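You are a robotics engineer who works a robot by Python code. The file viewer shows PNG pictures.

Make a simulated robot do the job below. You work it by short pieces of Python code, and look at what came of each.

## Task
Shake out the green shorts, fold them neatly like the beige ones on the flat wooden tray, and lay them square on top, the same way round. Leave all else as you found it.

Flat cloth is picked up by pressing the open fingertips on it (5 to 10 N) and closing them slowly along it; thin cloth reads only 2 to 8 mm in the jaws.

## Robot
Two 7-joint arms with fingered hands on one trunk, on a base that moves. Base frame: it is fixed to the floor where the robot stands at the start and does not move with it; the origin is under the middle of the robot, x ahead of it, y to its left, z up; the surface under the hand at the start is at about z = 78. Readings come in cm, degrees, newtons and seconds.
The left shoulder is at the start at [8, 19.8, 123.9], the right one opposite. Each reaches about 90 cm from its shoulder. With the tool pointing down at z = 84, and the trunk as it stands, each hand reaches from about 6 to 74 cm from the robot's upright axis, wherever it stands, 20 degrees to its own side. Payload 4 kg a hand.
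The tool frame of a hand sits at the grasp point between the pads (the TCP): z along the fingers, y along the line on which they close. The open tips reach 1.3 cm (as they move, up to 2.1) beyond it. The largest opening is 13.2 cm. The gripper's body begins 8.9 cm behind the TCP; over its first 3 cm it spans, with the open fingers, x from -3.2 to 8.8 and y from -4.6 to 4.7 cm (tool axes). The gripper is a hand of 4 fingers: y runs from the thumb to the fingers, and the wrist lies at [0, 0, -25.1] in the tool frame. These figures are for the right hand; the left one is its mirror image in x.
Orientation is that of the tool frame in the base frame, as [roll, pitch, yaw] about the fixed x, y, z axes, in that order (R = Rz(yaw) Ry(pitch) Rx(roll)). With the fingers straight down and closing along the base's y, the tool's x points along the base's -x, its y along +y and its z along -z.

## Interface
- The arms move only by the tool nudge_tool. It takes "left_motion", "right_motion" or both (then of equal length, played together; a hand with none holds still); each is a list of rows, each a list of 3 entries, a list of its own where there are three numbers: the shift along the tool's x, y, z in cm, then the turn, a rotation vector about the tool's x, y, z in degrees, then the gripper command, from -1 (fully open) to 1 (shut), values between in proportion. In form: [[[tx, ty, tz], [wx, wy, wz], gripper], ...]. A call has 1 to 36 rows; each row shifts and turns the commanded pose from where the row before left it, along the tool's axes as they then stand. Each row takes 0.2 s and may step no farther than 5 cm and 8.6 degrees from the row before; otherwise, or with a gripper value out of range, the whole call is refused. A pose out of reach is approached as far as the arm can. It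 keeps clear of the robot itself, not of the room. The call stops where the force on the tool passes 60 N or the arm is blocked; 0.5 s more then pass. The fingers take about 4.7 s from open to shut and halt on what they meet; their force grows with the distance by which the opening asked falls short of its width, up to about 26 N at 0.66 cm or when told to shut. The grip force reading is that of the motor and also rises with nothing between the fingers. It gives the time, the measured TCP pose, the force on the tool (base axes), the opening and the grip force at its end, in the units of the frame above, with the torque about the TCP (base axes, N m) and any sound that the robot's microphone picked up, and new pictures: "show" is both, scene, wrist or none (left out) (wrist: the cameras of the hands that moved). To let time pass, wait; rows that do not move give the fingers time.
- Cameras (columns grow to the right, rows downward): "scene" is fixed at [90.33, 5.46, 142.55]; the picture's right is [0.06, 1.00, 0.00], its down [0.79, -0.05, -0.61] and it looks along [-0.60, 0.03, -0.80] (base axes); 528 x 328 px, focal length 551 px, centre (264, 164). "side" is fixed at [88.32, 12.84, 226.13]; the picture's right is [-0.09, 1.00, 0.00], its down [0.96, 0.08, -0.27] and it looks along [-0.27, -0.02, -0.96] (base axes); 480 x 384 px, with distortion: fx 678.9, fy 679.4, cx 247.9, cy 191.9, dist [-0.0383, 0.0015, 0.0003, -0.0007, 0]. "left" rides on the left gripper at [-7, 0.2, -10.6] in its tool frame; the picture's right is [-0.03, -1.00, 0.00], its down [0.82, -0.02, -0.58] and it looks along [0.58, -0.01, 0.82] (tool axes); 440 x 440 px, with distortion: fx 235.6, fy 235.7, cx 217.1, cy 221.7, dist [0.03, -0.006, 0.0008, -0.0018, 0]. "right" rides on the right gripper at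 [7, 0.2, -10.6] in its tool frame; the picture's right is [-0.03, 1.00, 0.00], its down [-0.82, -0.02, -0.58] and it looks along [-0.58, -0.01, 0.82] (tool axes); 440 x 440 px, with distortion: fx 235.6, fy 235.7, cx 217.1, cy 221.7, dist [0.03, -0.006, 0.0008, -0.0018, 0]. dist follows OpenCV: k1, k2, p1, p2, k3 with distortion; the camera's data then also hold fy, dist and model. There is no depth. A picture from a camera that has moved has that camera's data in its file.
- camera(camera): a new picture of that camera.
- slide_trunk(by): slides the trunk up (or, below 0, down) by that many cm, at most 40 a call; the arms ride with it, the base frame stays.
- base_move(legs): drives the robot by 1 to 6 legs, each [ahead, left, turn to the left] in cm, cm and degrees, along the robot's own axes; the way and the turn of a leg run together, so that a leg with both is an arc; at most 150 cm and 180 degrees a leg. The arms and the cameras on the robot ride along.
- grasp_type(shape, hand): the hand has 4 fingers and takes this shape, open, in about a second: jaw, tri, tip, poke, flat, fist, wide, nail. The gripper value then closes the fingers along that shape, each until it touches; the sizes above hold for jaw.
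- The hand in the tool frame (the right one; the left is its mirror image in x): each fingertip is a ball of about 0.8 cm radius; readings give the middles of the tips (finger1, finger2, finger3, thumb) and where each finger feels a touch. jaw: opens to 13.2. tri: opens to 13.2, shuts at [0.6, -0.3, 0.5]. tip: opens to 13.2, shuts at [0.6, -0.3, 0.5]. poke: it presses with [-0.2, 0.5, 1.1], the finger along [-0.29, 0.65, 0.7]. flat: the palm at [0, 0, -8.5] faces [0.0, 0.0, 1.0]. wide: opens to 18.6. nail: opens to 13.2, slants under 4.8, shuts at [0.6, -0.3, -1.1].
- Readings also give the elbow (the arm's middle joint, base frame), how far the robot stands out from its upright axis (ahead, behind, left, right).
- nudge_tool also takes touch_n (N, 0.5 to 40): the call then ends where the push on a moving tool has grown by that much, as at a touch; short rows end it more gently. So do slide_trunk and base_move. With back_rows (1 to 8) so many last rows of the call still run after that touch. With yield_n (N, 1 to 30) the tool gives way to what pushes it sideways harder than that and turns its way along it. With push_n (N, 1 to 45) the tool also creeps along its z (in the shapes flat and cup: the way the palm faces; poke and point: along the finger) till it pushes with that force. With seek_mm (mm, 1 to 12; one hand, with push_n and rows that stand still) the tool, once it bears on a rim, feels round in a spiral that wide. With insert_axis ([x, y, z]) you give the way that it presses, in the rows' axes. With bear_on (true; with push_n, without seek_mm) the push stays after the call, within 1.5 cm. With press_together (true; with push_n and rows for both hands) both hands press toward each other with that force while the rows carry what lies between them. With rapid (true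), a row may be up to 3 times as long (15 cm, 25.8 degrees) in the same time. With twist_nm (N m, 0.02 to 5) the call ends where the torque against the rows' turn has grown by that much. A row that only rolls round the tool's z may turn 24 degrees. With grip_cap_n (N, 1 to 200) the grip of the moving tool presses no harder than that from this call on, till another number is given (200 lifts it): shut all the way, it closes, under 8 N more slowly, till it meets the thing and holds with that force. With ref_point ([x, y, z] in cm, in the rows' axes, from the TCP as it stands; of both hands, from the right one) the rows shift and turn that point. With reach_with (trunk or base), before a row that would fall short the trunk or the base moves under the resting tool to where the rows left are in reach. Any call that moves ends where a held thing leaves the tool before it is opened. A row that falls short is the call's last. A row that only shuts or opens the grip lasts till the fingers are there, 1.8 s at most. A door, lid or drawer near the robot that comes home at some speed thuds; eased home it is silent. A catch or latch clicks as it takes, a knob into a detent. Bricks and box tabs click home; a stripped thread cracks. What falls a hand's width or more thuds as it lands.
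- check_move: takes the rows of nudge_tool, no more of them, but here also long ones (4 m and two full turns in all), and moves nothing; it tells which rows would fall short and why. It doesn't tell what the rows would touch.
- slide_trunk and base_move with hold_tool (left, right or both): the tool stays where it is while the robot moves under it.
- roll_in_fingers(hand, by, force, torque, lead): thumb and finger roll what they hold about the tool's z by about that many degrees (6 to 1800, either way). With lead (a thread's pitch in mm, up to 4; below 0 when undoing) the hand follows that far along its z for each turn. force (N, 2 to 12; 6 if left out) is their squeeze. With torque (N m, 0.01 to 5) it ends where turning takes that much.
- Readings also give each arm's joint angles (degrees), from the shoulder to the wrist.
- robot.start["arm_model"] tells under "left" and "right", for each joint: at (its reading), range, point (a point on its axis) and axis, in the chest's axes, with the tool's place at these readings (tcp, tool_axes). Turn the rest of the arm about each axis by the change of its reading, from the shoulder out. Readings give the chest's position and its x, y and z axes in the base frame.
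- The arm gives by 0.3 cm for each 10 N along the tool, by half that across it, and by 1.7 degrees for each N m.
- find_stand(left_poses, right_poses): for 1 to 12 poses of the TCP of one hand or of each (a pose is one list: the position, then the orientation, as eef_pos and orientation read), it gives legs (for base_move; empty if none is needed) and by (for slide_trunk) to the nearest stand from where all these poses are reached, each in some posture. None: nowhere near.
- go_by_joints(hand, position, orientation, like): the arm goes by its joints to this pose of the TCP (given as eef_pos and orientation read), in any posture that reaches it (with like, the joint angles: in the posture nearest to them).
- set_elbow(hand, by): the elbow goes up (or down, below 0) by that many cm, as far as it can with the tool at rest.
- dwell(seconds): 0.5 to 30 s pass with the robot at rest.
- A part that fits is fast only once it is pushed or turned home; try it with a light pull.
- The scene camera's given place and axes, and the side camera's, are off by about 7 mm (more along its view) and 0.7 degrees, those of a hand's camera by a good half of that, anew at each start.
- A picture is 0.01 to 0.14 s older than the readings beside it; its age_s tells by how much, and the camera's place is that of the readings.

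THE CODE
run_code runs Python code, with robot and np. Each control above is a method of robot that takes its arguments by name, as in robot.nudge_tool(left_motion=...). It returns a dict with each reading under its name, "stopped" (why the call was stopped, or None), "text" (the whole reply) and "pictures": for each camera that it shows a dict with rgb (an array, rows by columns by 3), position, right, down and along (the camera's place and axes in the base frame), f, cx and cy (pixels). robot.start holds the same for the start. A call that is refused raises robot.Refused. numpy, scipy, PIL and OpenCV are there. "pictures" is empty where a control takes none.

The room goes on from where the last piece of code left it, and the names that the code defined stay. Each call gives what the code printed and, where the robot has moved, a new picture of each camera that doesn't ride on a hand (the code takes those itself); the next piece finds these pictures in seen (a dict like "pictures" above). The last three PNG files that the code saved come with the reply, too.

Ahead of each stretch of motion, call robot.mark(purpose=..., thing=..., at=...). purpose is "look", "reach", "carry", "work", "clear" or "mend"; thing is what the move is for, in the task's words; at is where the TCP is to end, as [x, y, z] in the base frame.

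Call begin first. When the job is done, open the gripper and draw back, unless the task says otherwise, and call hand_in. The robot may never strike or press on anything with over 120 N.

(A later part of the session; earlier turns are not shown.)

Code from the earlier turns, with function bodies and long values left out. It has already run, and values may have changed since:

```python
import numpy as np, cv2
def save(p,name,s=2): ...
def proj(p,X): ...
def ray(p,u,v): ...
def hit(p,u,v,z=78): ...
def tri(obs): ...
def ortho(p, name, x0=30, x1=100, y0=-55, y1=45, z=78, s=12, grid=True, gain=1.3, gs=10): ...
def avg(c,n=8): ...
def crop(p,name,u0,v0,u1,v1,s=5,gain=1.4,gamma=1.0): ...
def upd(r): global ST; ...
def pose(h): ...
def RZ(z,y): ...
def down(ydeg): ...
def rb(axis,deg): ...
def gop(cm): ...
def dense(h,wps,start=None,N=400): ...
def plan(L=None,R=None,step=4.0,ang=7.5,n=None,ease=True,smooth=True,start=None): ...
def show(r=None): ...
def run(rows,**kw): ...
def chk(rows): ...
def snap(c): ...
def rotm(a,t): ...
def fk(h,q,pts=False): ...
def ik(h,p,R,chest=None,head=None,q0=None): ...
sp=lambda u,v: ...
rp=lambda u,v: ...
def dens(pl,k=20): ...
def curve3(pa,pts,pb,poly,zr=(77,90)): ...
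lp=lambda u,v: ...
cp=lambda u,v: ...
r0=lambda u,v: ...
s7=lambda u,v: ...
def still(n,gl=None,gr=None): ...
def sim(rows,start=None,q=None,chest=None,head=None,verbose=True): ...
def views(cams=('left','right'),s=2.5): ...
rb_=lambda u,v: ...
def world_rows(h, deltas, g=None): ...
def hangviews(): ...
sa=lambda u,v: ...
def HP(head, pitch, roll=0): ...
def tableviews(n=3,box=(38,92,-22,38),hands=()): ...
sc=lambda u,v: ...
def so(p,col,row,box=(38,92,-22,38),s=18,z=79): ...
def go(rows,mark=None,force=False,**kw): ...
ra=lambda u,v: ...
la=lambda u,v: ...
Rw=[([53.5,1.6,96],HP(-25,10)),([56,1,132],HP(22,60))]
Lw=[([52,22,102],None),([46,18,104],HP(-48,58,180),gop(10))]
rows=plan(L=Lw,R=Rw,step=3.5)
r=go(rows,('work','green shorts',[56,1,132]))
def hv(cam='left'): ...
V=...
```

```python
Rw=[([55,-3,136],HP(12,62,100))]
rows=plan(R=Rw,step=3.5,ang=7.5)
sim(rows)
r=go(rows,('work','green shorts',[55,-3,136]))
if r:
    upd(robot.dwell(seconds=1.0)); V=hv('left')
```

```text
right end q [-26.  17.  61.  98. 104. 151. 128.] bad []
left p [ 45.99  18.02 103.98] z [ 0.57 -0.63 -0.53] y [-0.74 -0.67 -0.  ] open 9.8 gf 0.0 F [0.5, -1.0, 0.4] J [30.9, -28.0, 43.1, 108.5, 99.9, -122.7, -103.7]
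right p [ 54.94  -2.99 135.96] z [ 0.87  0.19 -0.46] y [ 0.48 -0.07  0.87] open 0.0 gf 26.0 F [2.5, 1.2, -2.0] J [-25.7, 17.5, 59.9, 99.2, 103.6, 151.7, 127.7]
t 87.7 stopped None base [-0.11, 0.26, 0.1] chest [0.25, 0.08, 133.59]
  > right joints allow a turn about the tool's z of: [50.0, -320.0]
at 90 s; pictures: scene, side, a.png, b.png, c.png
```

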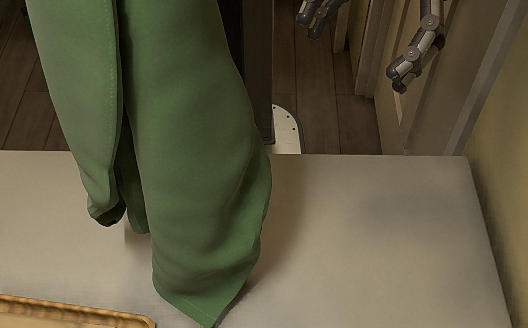

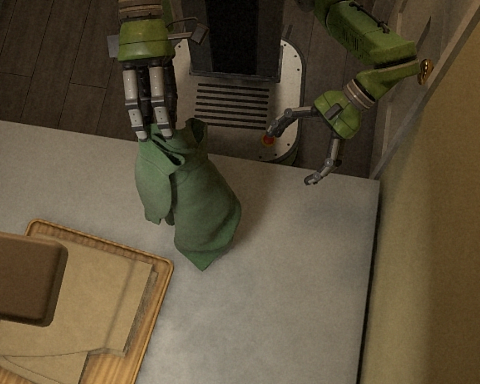

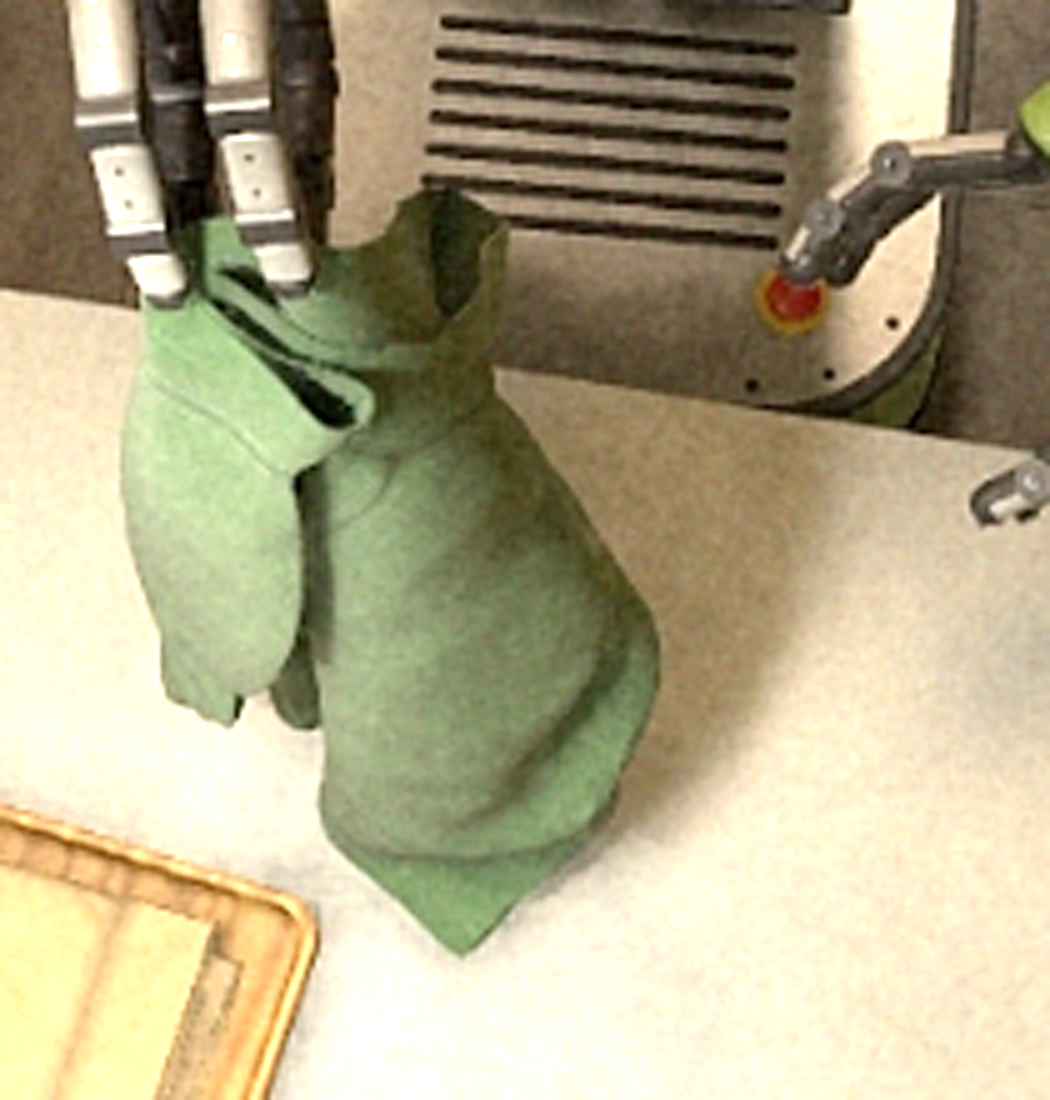

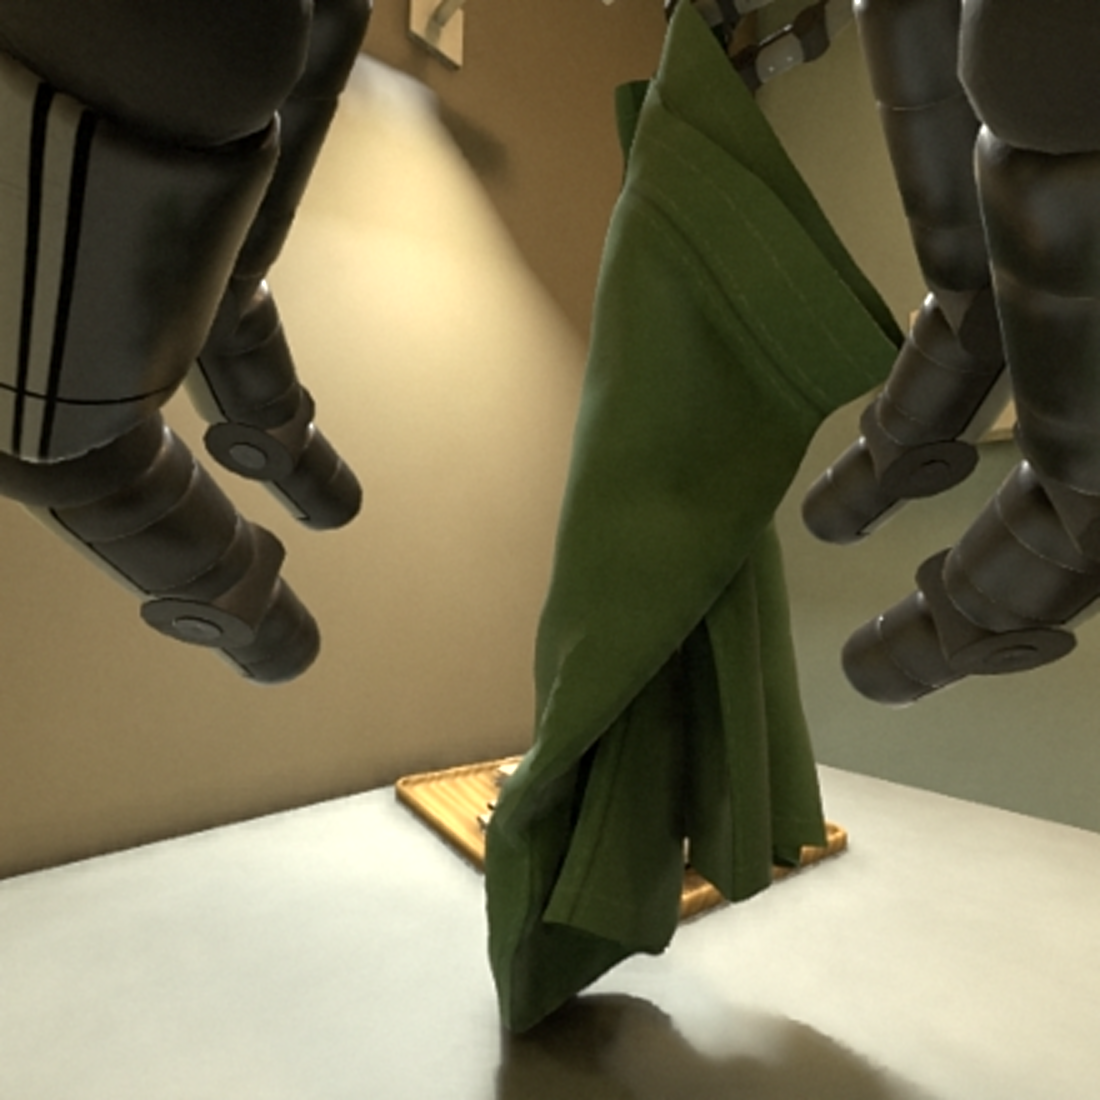

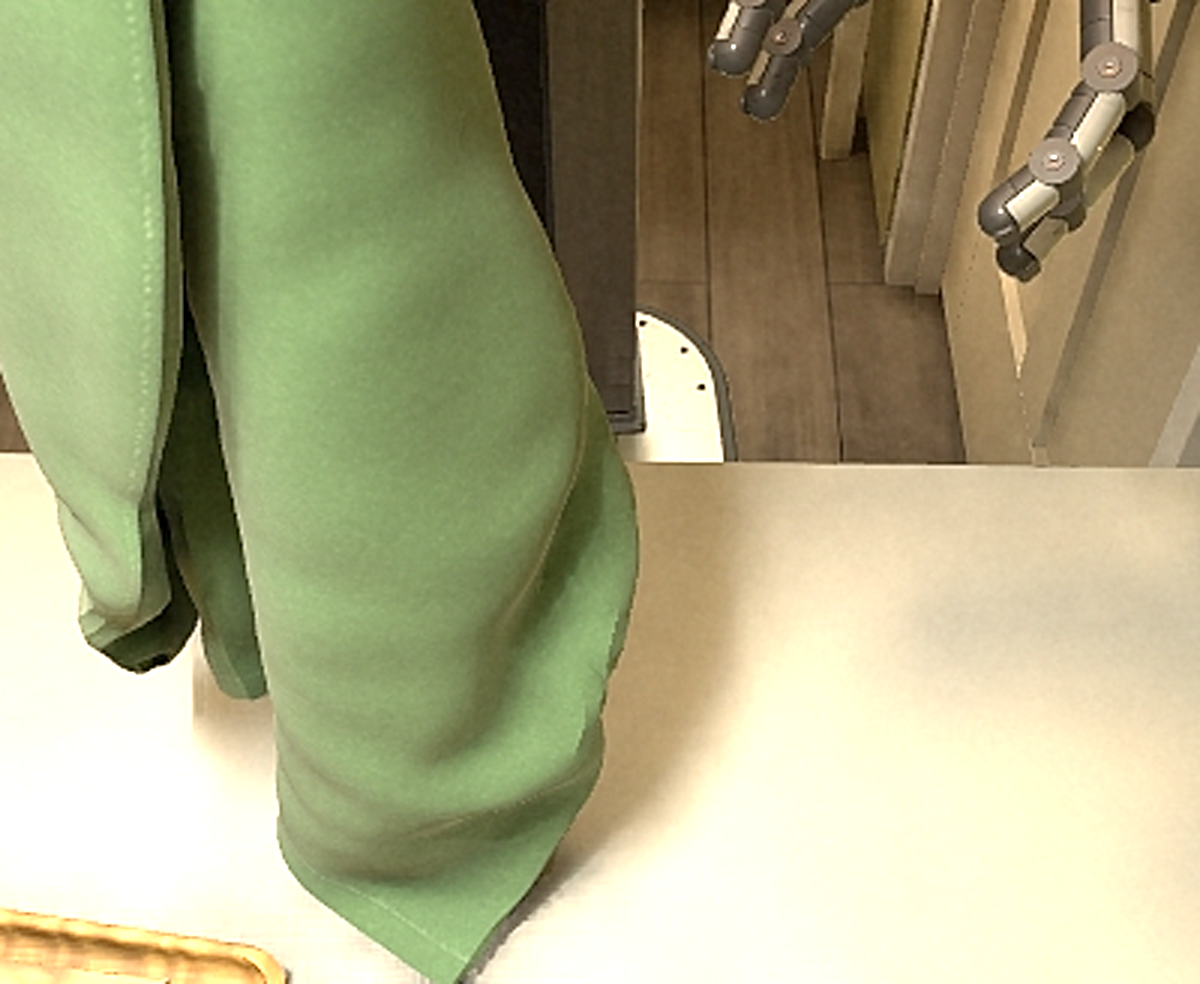

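```python
V={c:avg(c,4) for c in ('side','right','scene','left')}
crop(V['side'],'a.png',125,100,225,200,11,2.8,0.8)
q=dict(V['left']); q['rgb']=np.asarray(q['rgb'])[::-1,::-1]
crop(q,'b.png',215,0,380,260,4.5,3.5,0.8)
crop(V['right'],'c.png',0,0,440,440,2.5,1.8,0.8)
```

```text
at 93 s; pictures: a.png, b.png, c.png
```

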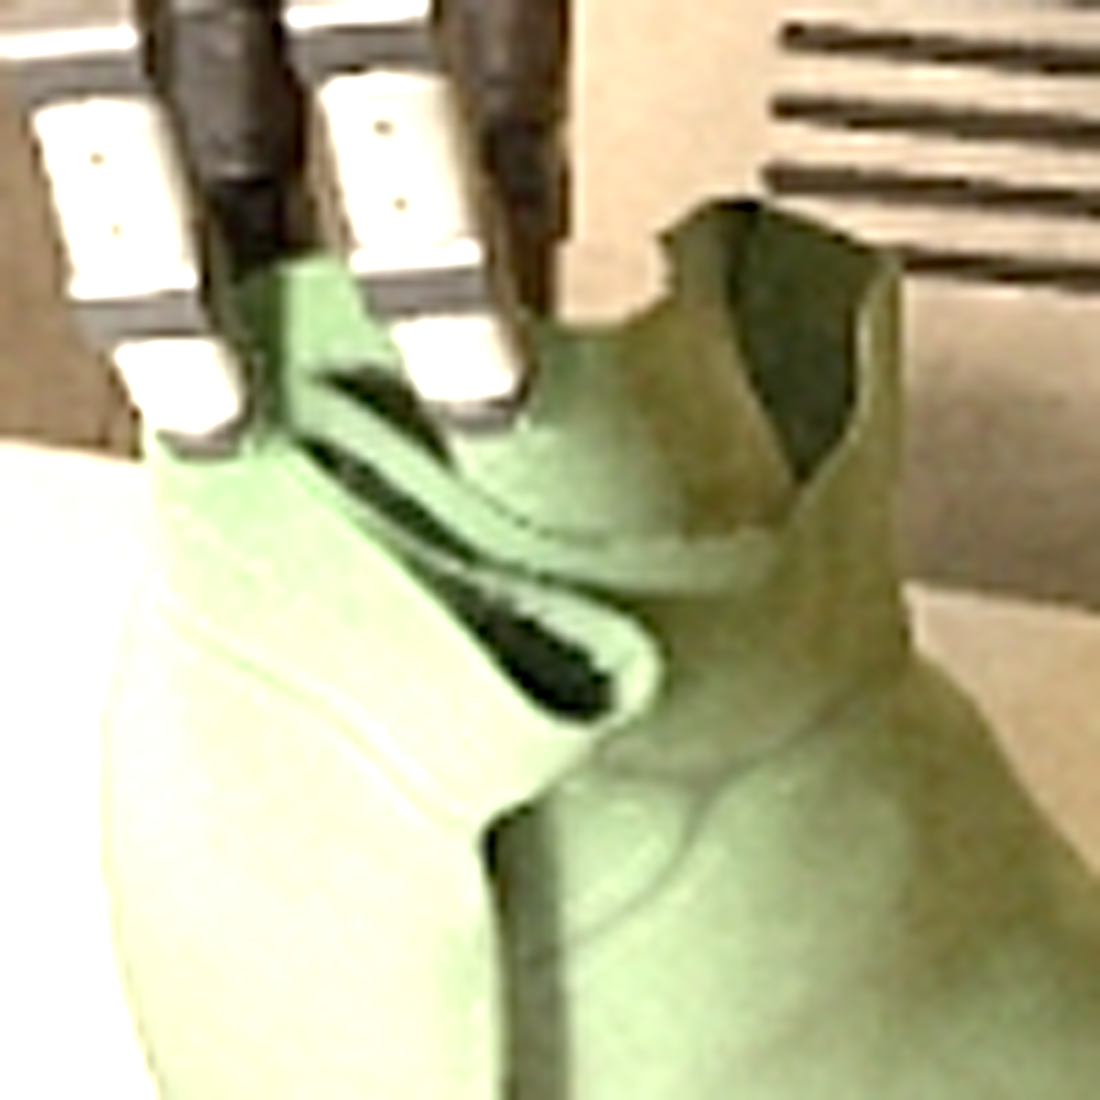

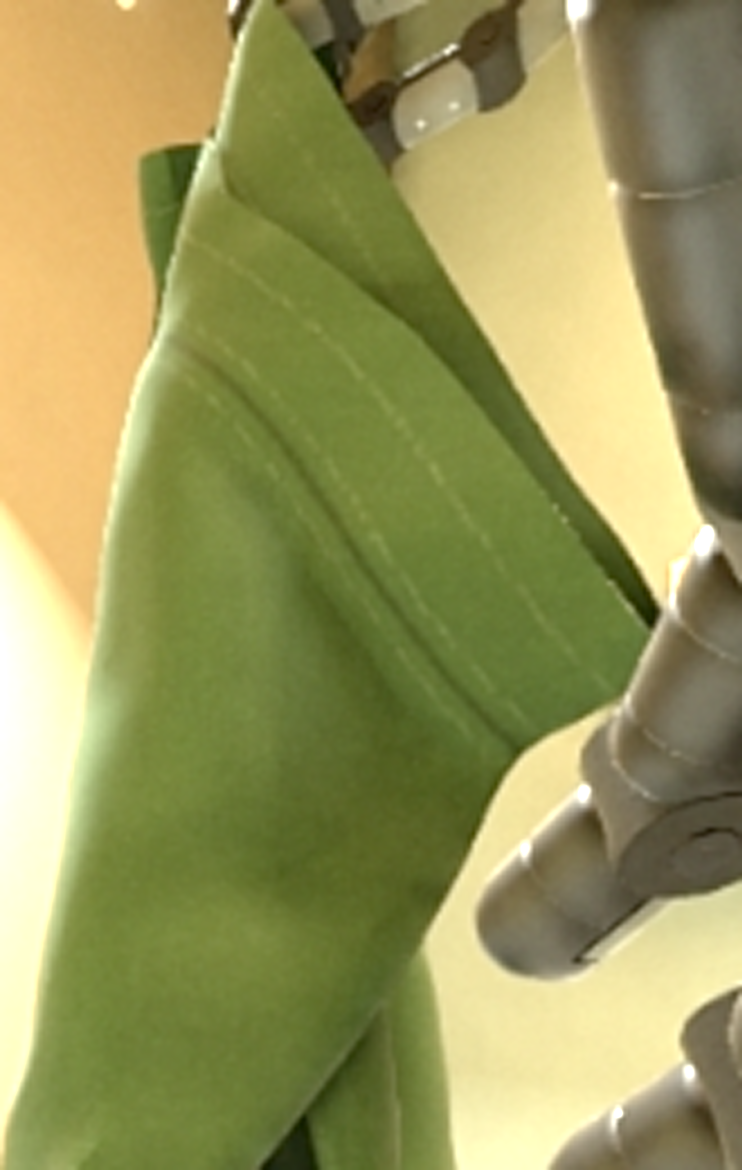

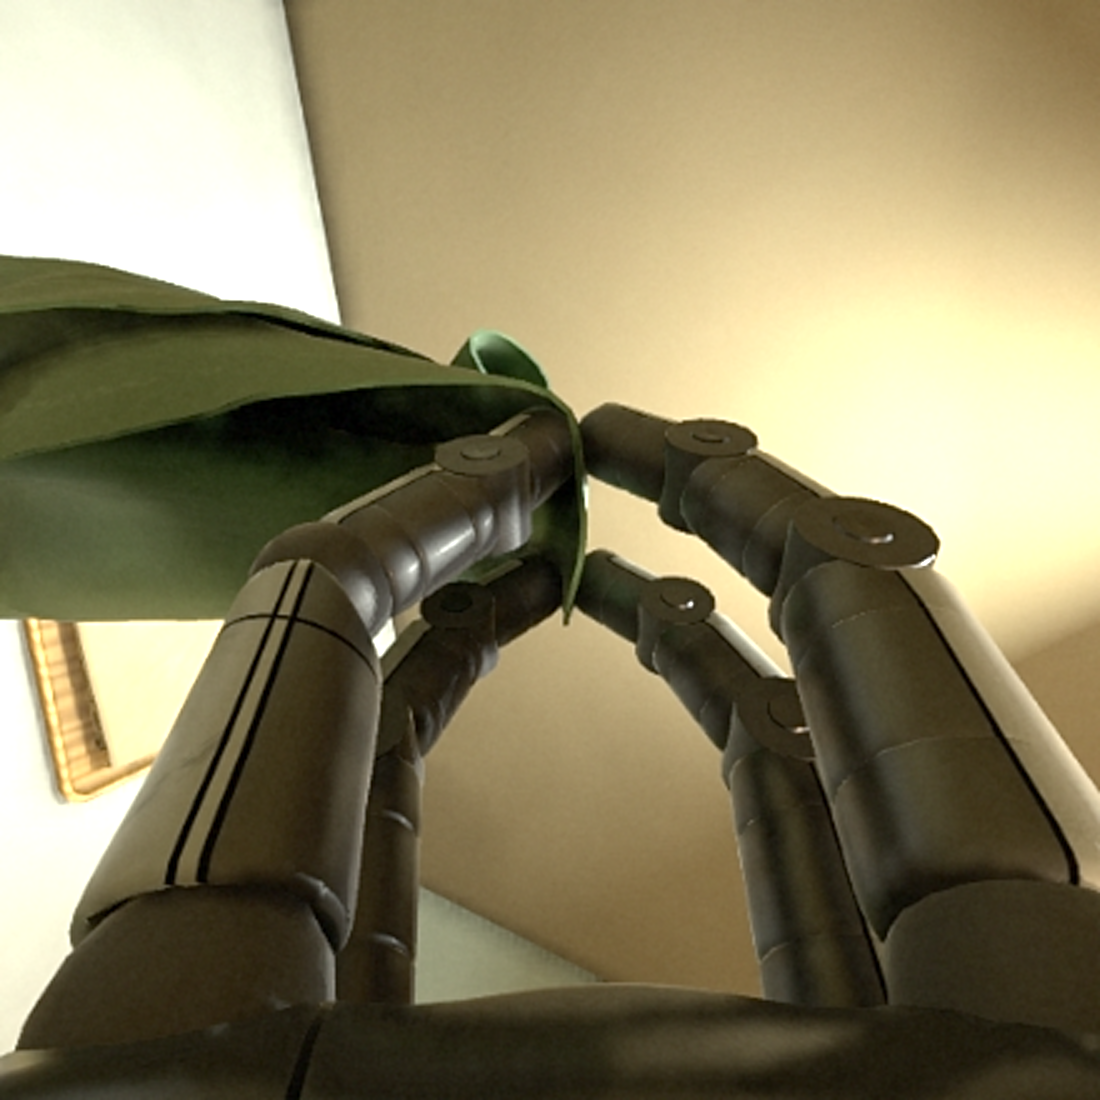

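```python
sa=lambda u,v:(V['side'],125+u/11-.45,100+v/11-.45)
lb=lambda u,v:(V['left'],439-(215+u/4.5-.39),439-(v/4.5-.39))
for s_ in [(735,205),(820,230),(890,255),(670,237)]:
    print(s_,tri([sa(*s_),lb(670,645)]))
print('near band kink',tri([sa(800,490),lb(415,330)]))
print('near band top',tri([sa(770,535),lb(222,170)]))
print('seam at silhouette', tri([sa(880,690),lb(175,345)]))
print('W2',tri([sa(660,660),lb(145,155)]))
print('seam end',tri([sa(905,330),lb(520,750)]))
```

```text
(735, 205) (array([ 43.59338783,  -1.16646631, 113.35611721]), [0.22075795620290814, 0.22075795620291283])
(820, 230) (array([ 43.49431128,   0.17326259, 112.83397473]), [0.4147282364320096, 0.4147282364320105])
(890, 255) (array([ 43.44580878,   1.2875904 , 112.38881323]), [0.6114998922102223, 0.6114998922102326])
(670, 237) (array([ 44.0495596 ,  -2.15331236, 113.60144436]), [0.4844228528382499, 0.48442285283824116])
near band kink (array([ 50.10945207,   1.10492245, 122.04279546]), [1.4861226770159421, 1.4861226770159395])
near band top (array([ 54.57436563,   1.75267013, 129.37048504]), [0.3504258991128081, 0.3504258991128025])
seam at silhouette (array([ 55.07198804,   2.99477651, 123.84738397]), [0.1726899902539316, 0.17268999025393264])
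W2 (array([ 57.77194282,   0.91195105, 132.39961688]), [0.07140259224015373, 0.07140259224015627])
seam end (array([ 45.32730493,   1.70092879, 110.88510491]), [0.49443895369948654, 0.49443895369949364])
at 93 s; pictures: none, as the robot has not moved
```

```python
Rw=[([65,1,135],HP(0,62,100))]
Lw=[([50,10,118],HP(-24,57,180),gop(8))]
rows=plan(L=Lw,R=Rw,step=2.5,ang=6)
sim(rows)
r=go(rows,('reach','green shorts',[50,10,118]))
if r:
    upd(robot.dwell(seconds=1.5)); V=hv('left')
```

```text
left end q [  -3.  -26.   60.  118.   57. -118.  -60.] bad []
right end q [-31.  37.  37.  88. 107. 127. 154.] bad []
left p [ 50.04   9.94 118.03] z [ 0.77 -0.34 -0.55] y [-0.41 -0.91 -0.  ] open 7.94 gf 0.0 F [2.5, -1.3, -2.4] J [-3.6, -27.0, 61.4, 117.2, 56.9, -118.3, -60.0]
right p [ 65.08   1.   135.  ] z [ 0.88 -0.01 -0.47] y [ 0.46 -0.17  0.87] open 0.0 gf 26.3 F [3.3, 1.3, -2.1] J [-31.1, 38.0, 35.1, 89.0, 106.3, 127.8, 153.8]
t 95.7 stopped None base [-0.11, 0.26, 0.1] chest [0.33, 0.09, 133.59]
  > left joints allow a turn about the tool's z of: [130.0, -250.0]
  > right joints allow a turn about the tool's z of: [20.0, -350.0]
at 98 s; pictures: scene, side, a.png, b.png, c.png
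```

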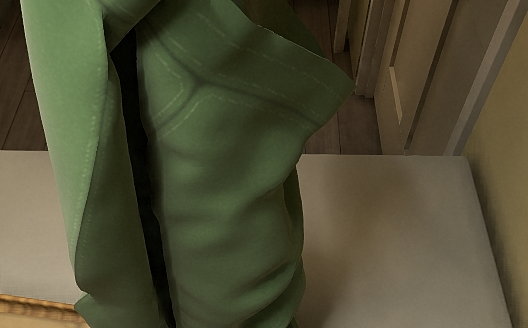

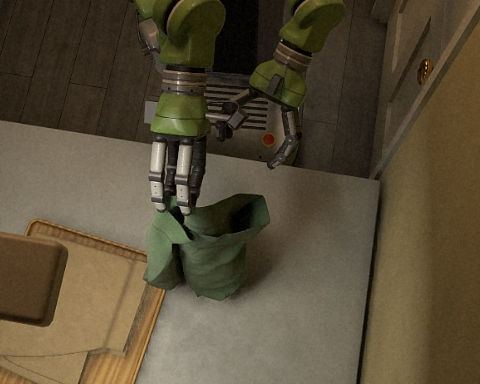

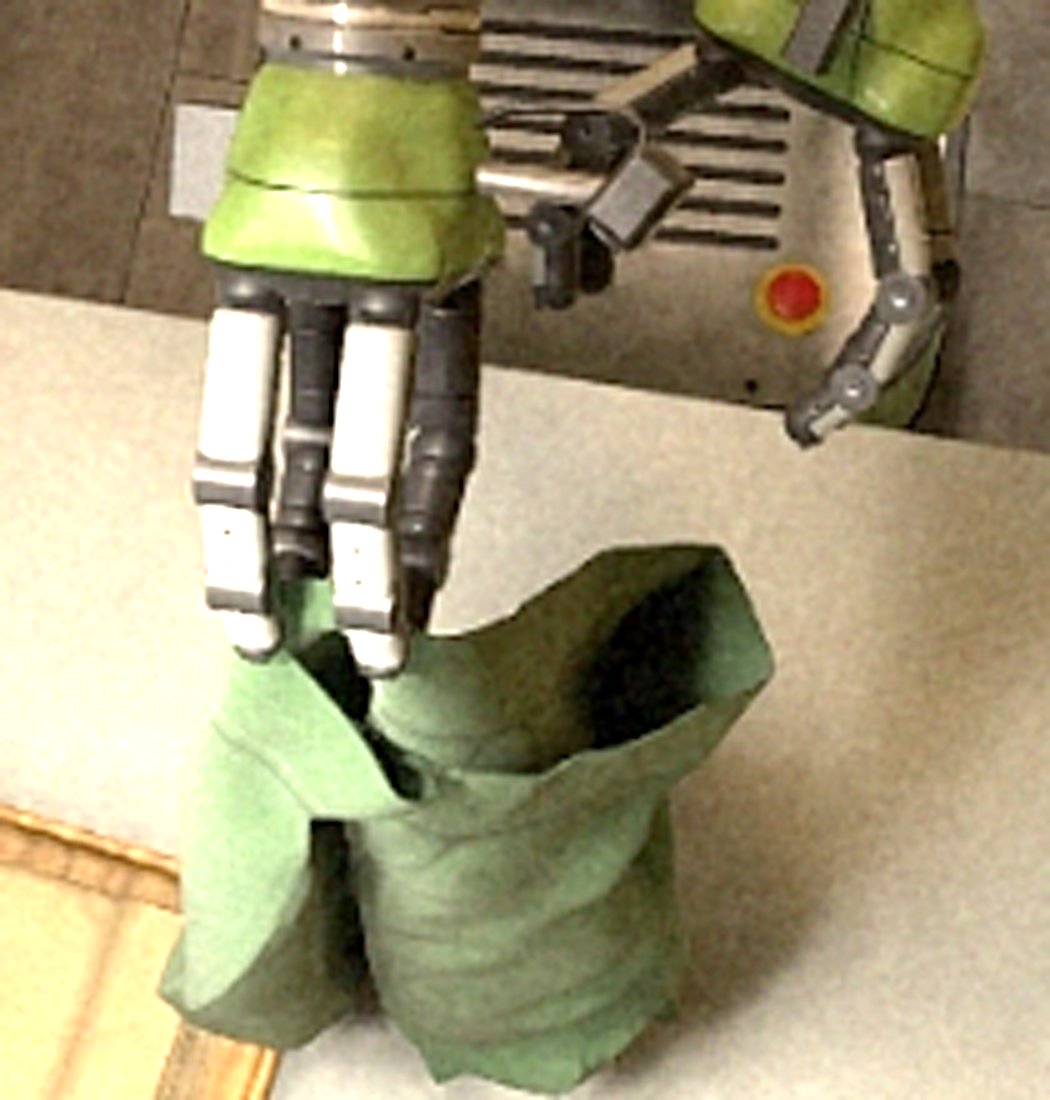

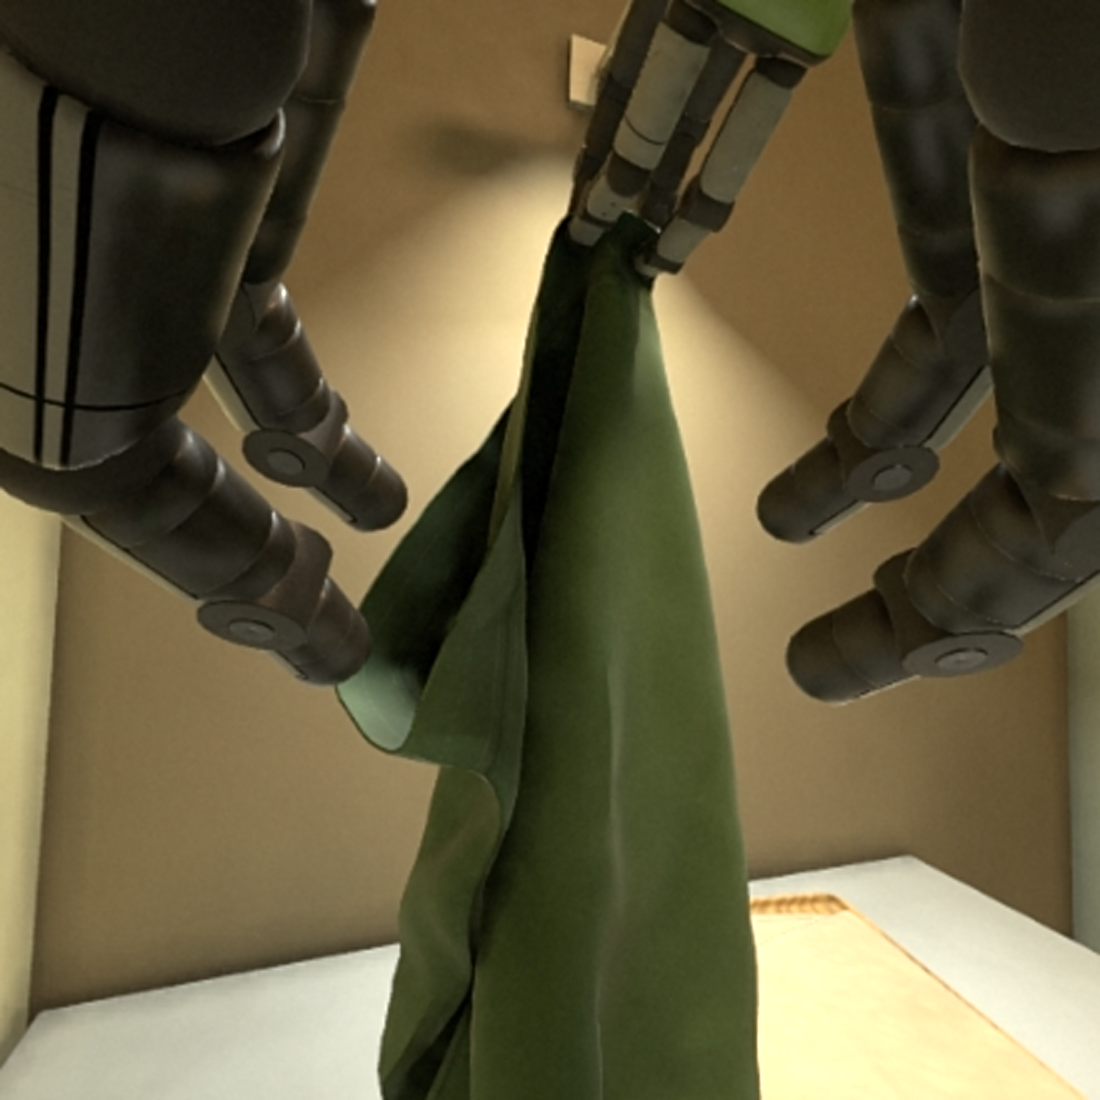

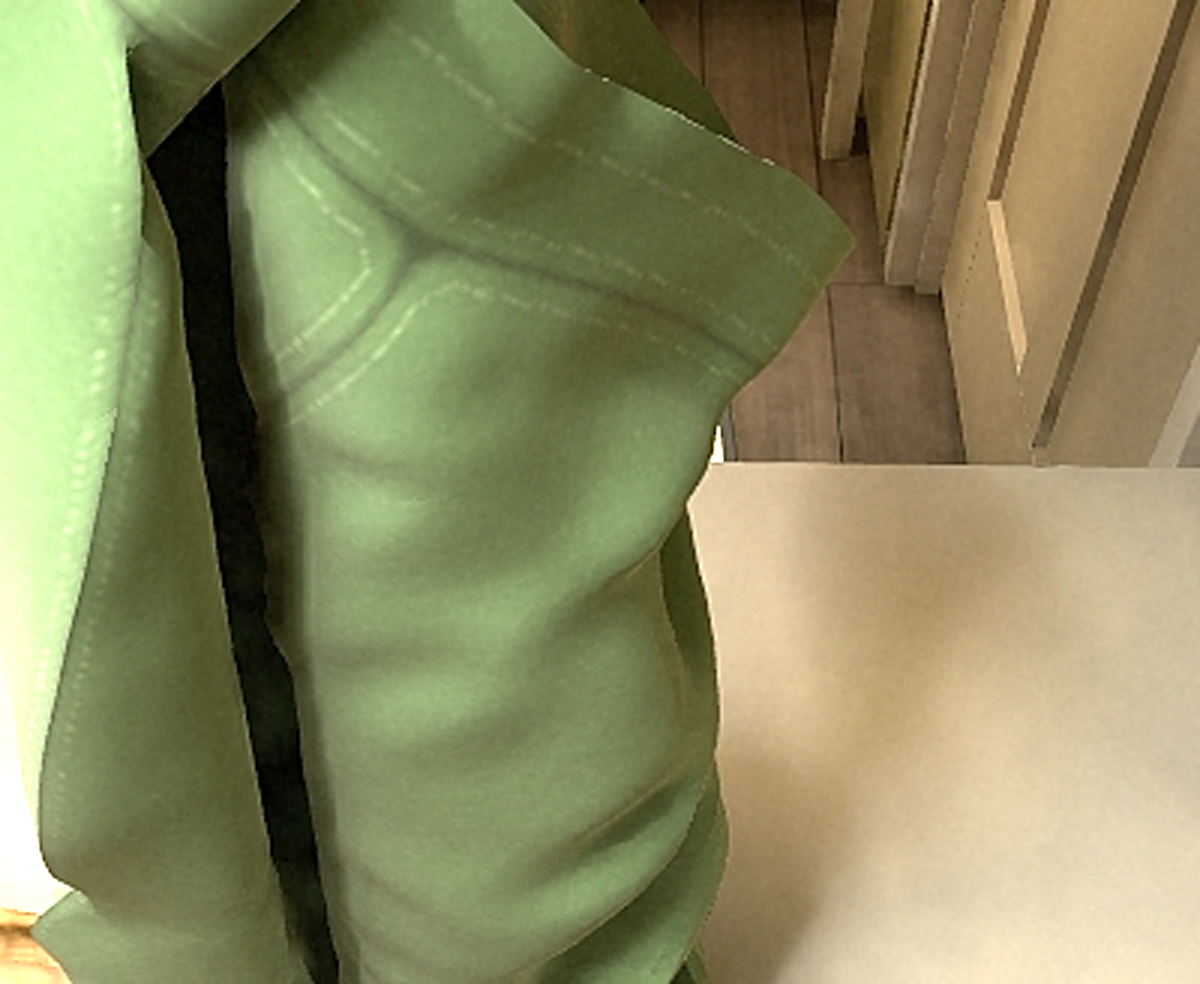

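```python
sa=lambda u,v:(V['side'],110+u/5-.4,80+v/5-.4)
lb=lambda u,v:(V['left'],439-(u/2.5-.3),439-(v/2.5-.3))
sc=lambda u,v:(V['scene'],60+u/3-.33,v/3-.33)
print('U far',tri([sa(772,665),sc(853,240),lb(338,688)]))
print('U near',tri([sa(720,550),lb(395,750)]))
print('seam sil',tri([sa(708,755),sc(765,368)]))
print('kink',tri([sa(592,750),sc(585,68)]))
print('T',tri([sa(497,872),sc(415,245)]))
print('front kink',tri([sa(605,548),lb(520,500)]),tri([sa(605,548),lb(465,620)]))
V2={c:avg(c,4) for c in ('side','left')}
crop(V2['side'],'a.png',140,180,280,290,8,2.6,0.85)
q=dict(V2['left']); q['rgb']=np.asarray(q['rgb'])[::-1,::-1]
crop(q,'b.png',120,70,270,400,3.6,3.2,0.75)
```

```text
U far (array([ 60.25495215,  13.37208519, 113.45982572]), [0.3392119922805632, 0.3157223416389649, 0.40229994269462394])
U near (array([ 55.94839039,  11.69741709, 112.63139071]), [0.6959710606132963, 0.6959710606132956])
seam sil (array([ 62.7589796 ,  11.05141871, 111.09468268]), [0.14626786485418972, 0.1462678648541914])
kink (array([ 65.4757863 ,   7.05803369, 122.78553661]), [0.6901153344999157, 0.6901153344999127])
T (array([ 69.61610118,   4.20936084, 122.51807897]), [0.9591931153522999, 0.9591931153522965])
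front kink (array([ 58.40830205,   7.62306701, 120.3909697 ]), [0.22299199337928688, 0.2229919933792843]) (array([ 57.54137939,   8.57075541, 116.27774035]), [1.4099998076017344, 1.4099998076017324])
at 100 s; pictures: a.png, b.png
```

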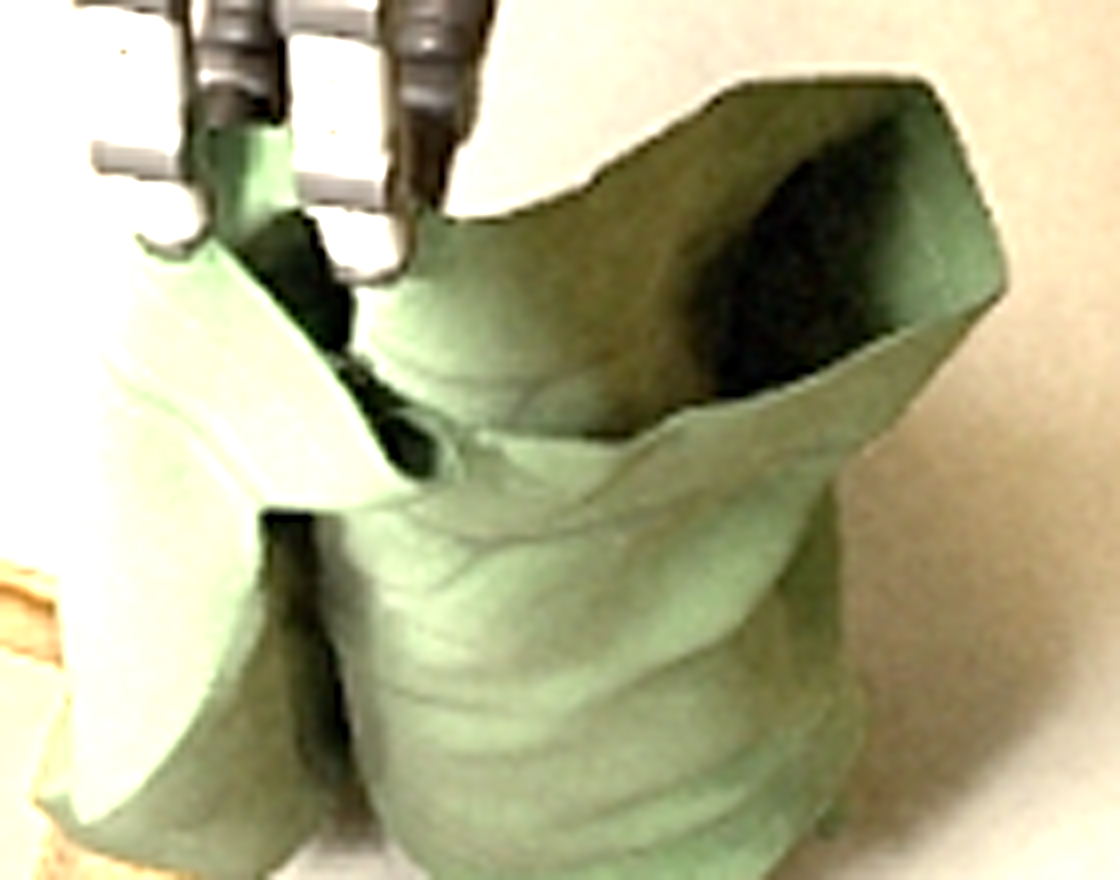

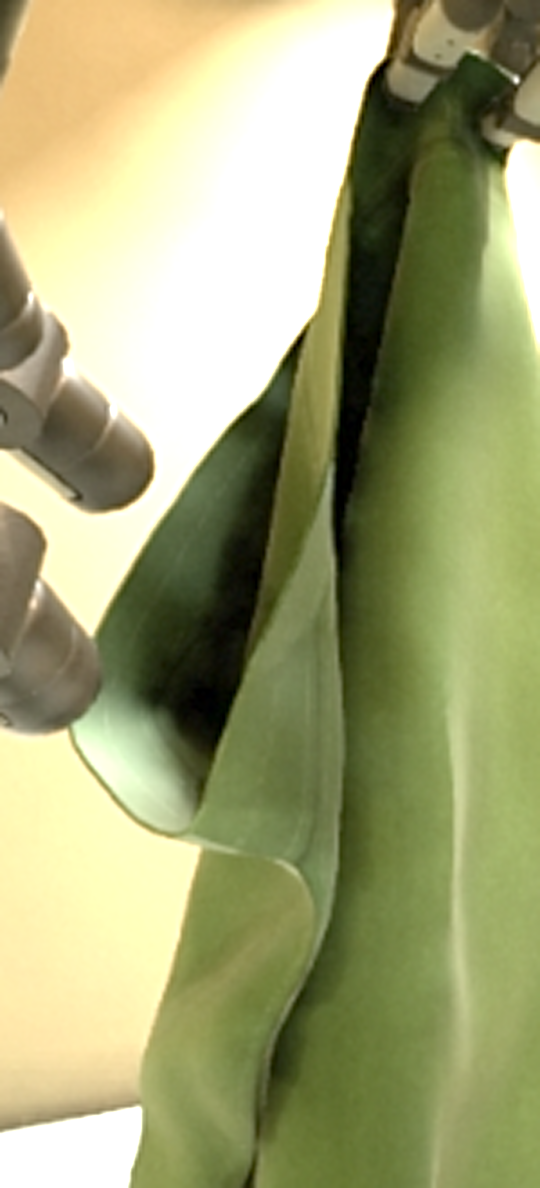

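```python
a_=np.array([0.6,-0.55,-0.57]);a_/=np.linalg.norm(a_)
RLg=RZ(a_,[-0.577,-0.794,0.158]); tg=np.array([59.6,10.6,113.95])
rows=plan(L=[(tg-7*a_,RLg,gop(10))],step=2.5,ang=6)
sim(plan(L=[(tg-7*a_,RLg,gop(10)),(tg,RLg)]))
r=go(rows,('reach','green shorts',tg))
if r:
    V=hv('left')
```

```text
left end q [   7.   -7.   56.   87.   76. -114.  -73.] bad []
left p [ 55.36  14.5  117.85] z [ 0.6  -0.55 -0.58] y [-0.58 -0.8   0.16] open 9.76 gf 0.0 F [0.4, -3.1, -4.0] J [14.9, -13.6, 67.6, 89.0, 89.3, -126.4, -65.2]
right p [ 65.03   1.01 135.01] z [ 0.89 -0.   -0.47] y [ 0.46 -0.17  0.87] open 0.0 gf 25.6 F [4.0, 0.8, -2.3] J [-31.1, 37.8, 35.2, 89.1, 106.3, 127.9, 153.7]
t 101.9 stopped None base [-0.11, 0.26, 0.1] chest [0.34, 0.12, 133.59]
  > left joints allow a turn about the tool's z of: [120.0, -250.0]
at 103 s; pictures: scene, side, a.png, b.png, c.png
```

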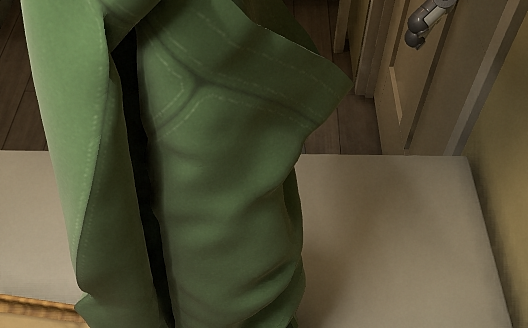

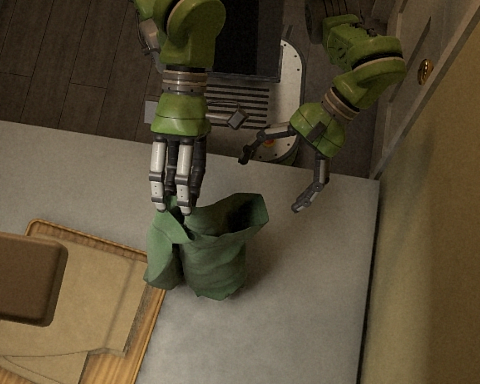

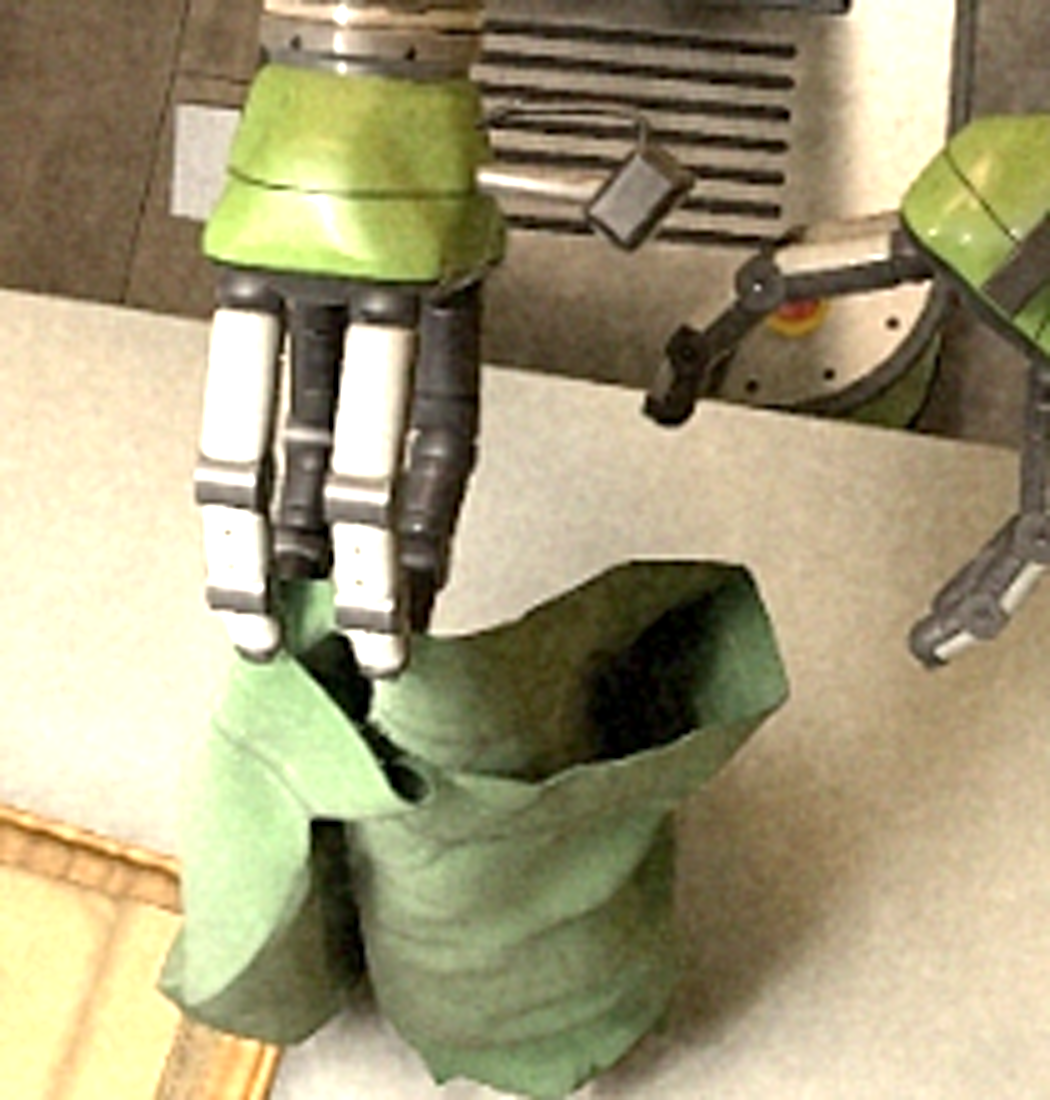

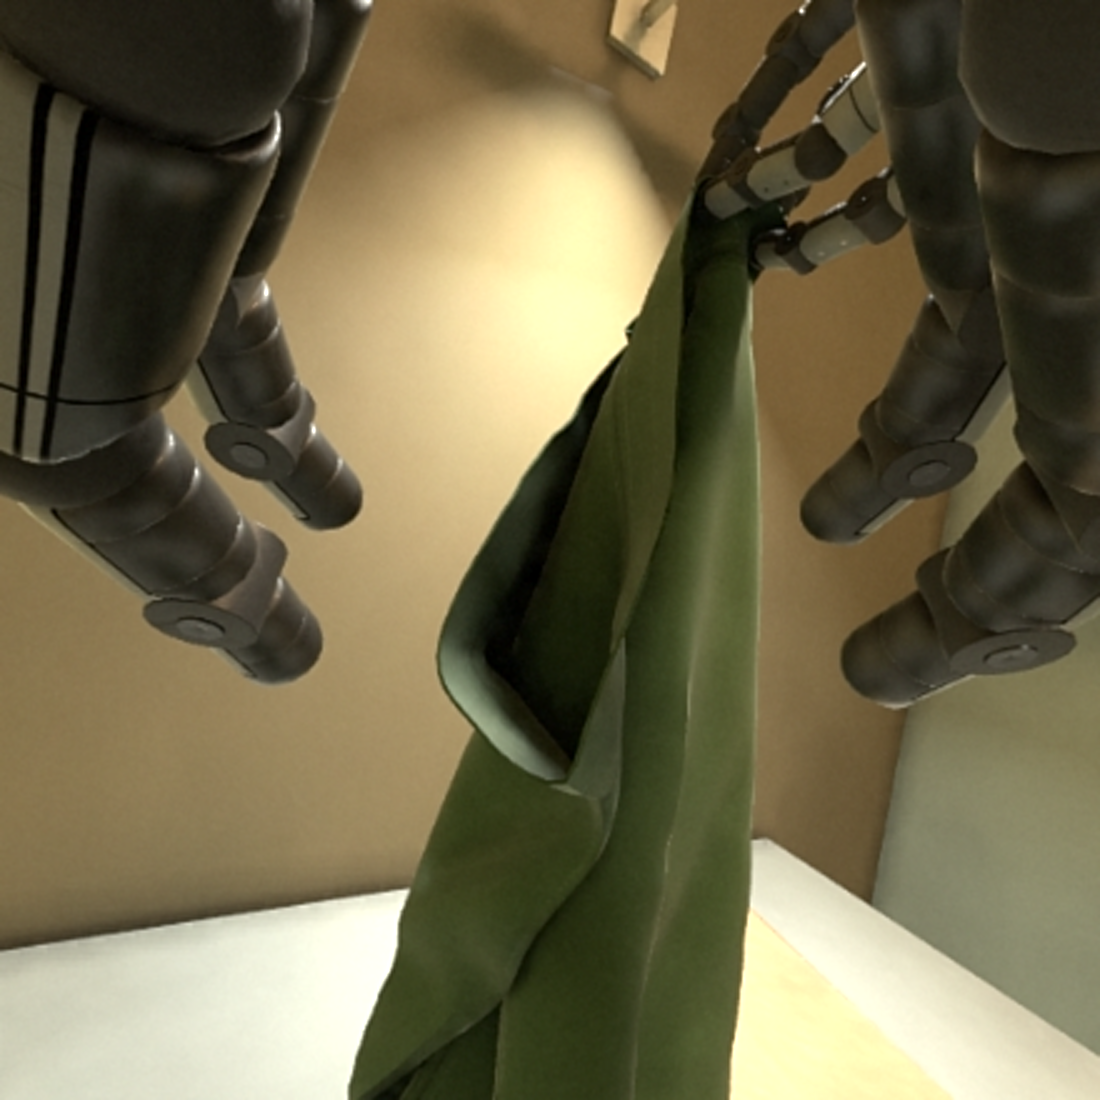

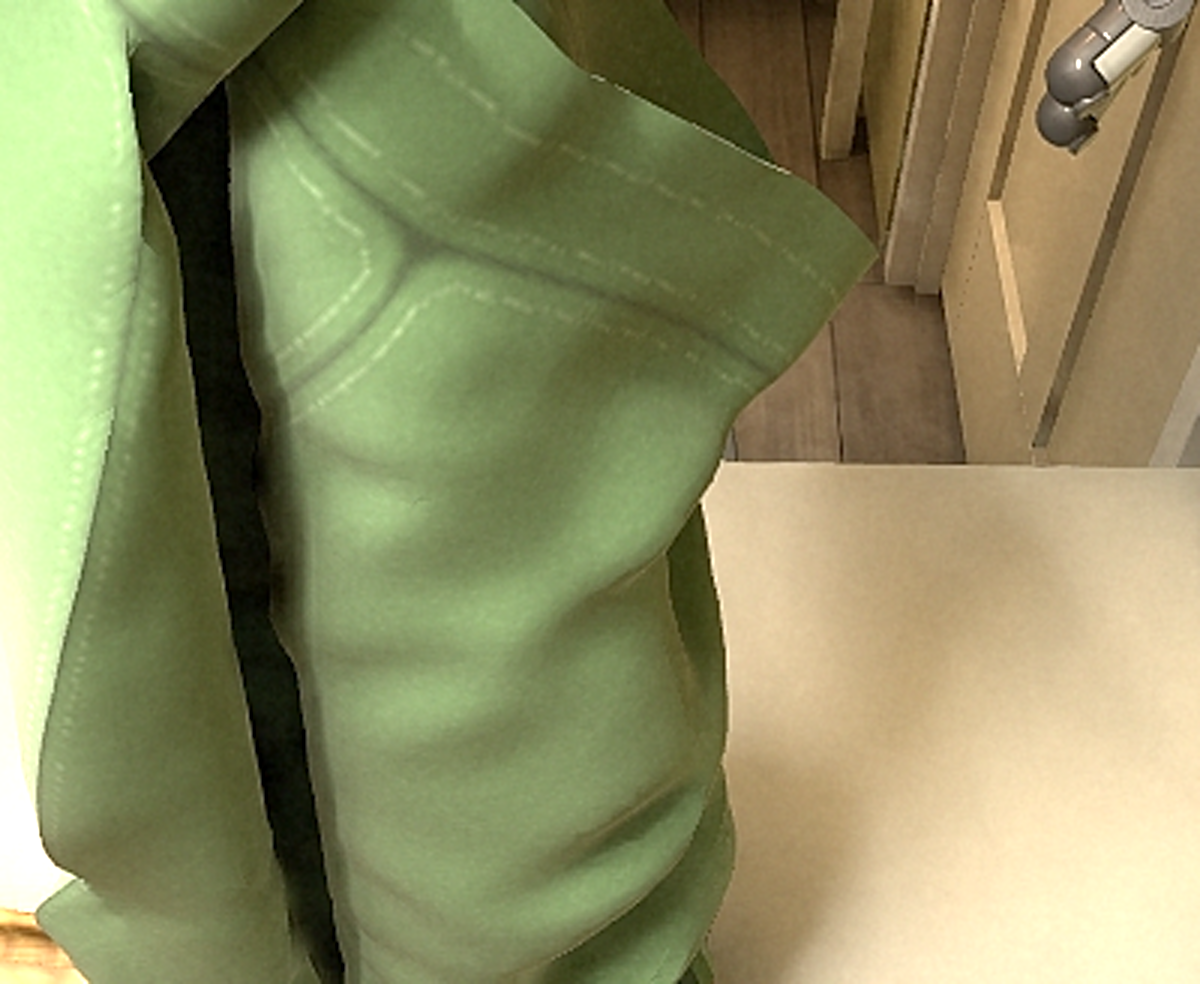

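```python
sa=lambda u,v:(V['side'],110+u/5-.4,80+v/5-.4)
lb=lambda u,v:(V['left'],439-(u/2.5-.3),439-(v/2.5-.3))
sc=lambda u,v:(V['scene'],60+u/3-.33,v/3-.33)
p,R=pose('left')
for nm,o in [('near',[sa(745,567),lb(563,780)]),('far',[sa(788,700),lb(440,670),sc(877,253)]),('front kink',[sa(630,562),lb(620,630)])]:
    X,e=tri(o); print(nm,X.round(1),np.round(e,2),'tool',R.inv().apply(X-p).round(1))
```

```text
near [ 56.4  12.  112.5] [0.15 0.15] tool [-3.1  0.5  5.1]
far [ 61.4  13.7 113.8] [0.12 0.07 0.14] tool [ 0.3 -3.5  6.4]
front kink [ 58.1   8.7 116.3] [0.78 0.78] tool [1.6 2.8 5.8]
at 103 s; pictures: none, as the robot has not moved
```

```python
g=gop(10)
rows={'left_motion':[[[0,0.1,1.7],[0,0,0],g],[[0,0.1,2.5],[0,0,0],g],[[0,0,2.3],[0,0,0],g],[[0,0,1.2],[0,0,0],g]]+still(19,gl=1.0)['left_motion']}
r=go(rows,('reach','green shorts',tg))
if r: V=hv('left')
```

```text
left p [ 59.89  10.05 113.56] z [ 0.61 -0.55 -0.57] y [-0.58 -0.8   0.16] open 0.0 gf 25.8 F [0.8, -0.1, 0.4] J [6.3, -7.9, 56.8, 87.2, 74.5, -112.2, -73.4]
right p [ 65.05   1.01 134.99] z [ 0.88 -0.   -0.47] y [ 0.46 -0.17  0.87] open 0.0 gf 26.1 F [3.9, 1.2, -2.5] J [-31.1, 37.8, 35.2, 89.1, 106.2, 127.9, 153.7]
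t 112.3 stopped None base [-0.11, 0.26, 0.1] chest [0.37, 0.11, 133.59]
  > left joints allow a turn about the tool's z of: [110.0, -260.0]
at 112 s; pictures: scene, side, a.png, b.png, c.png
```

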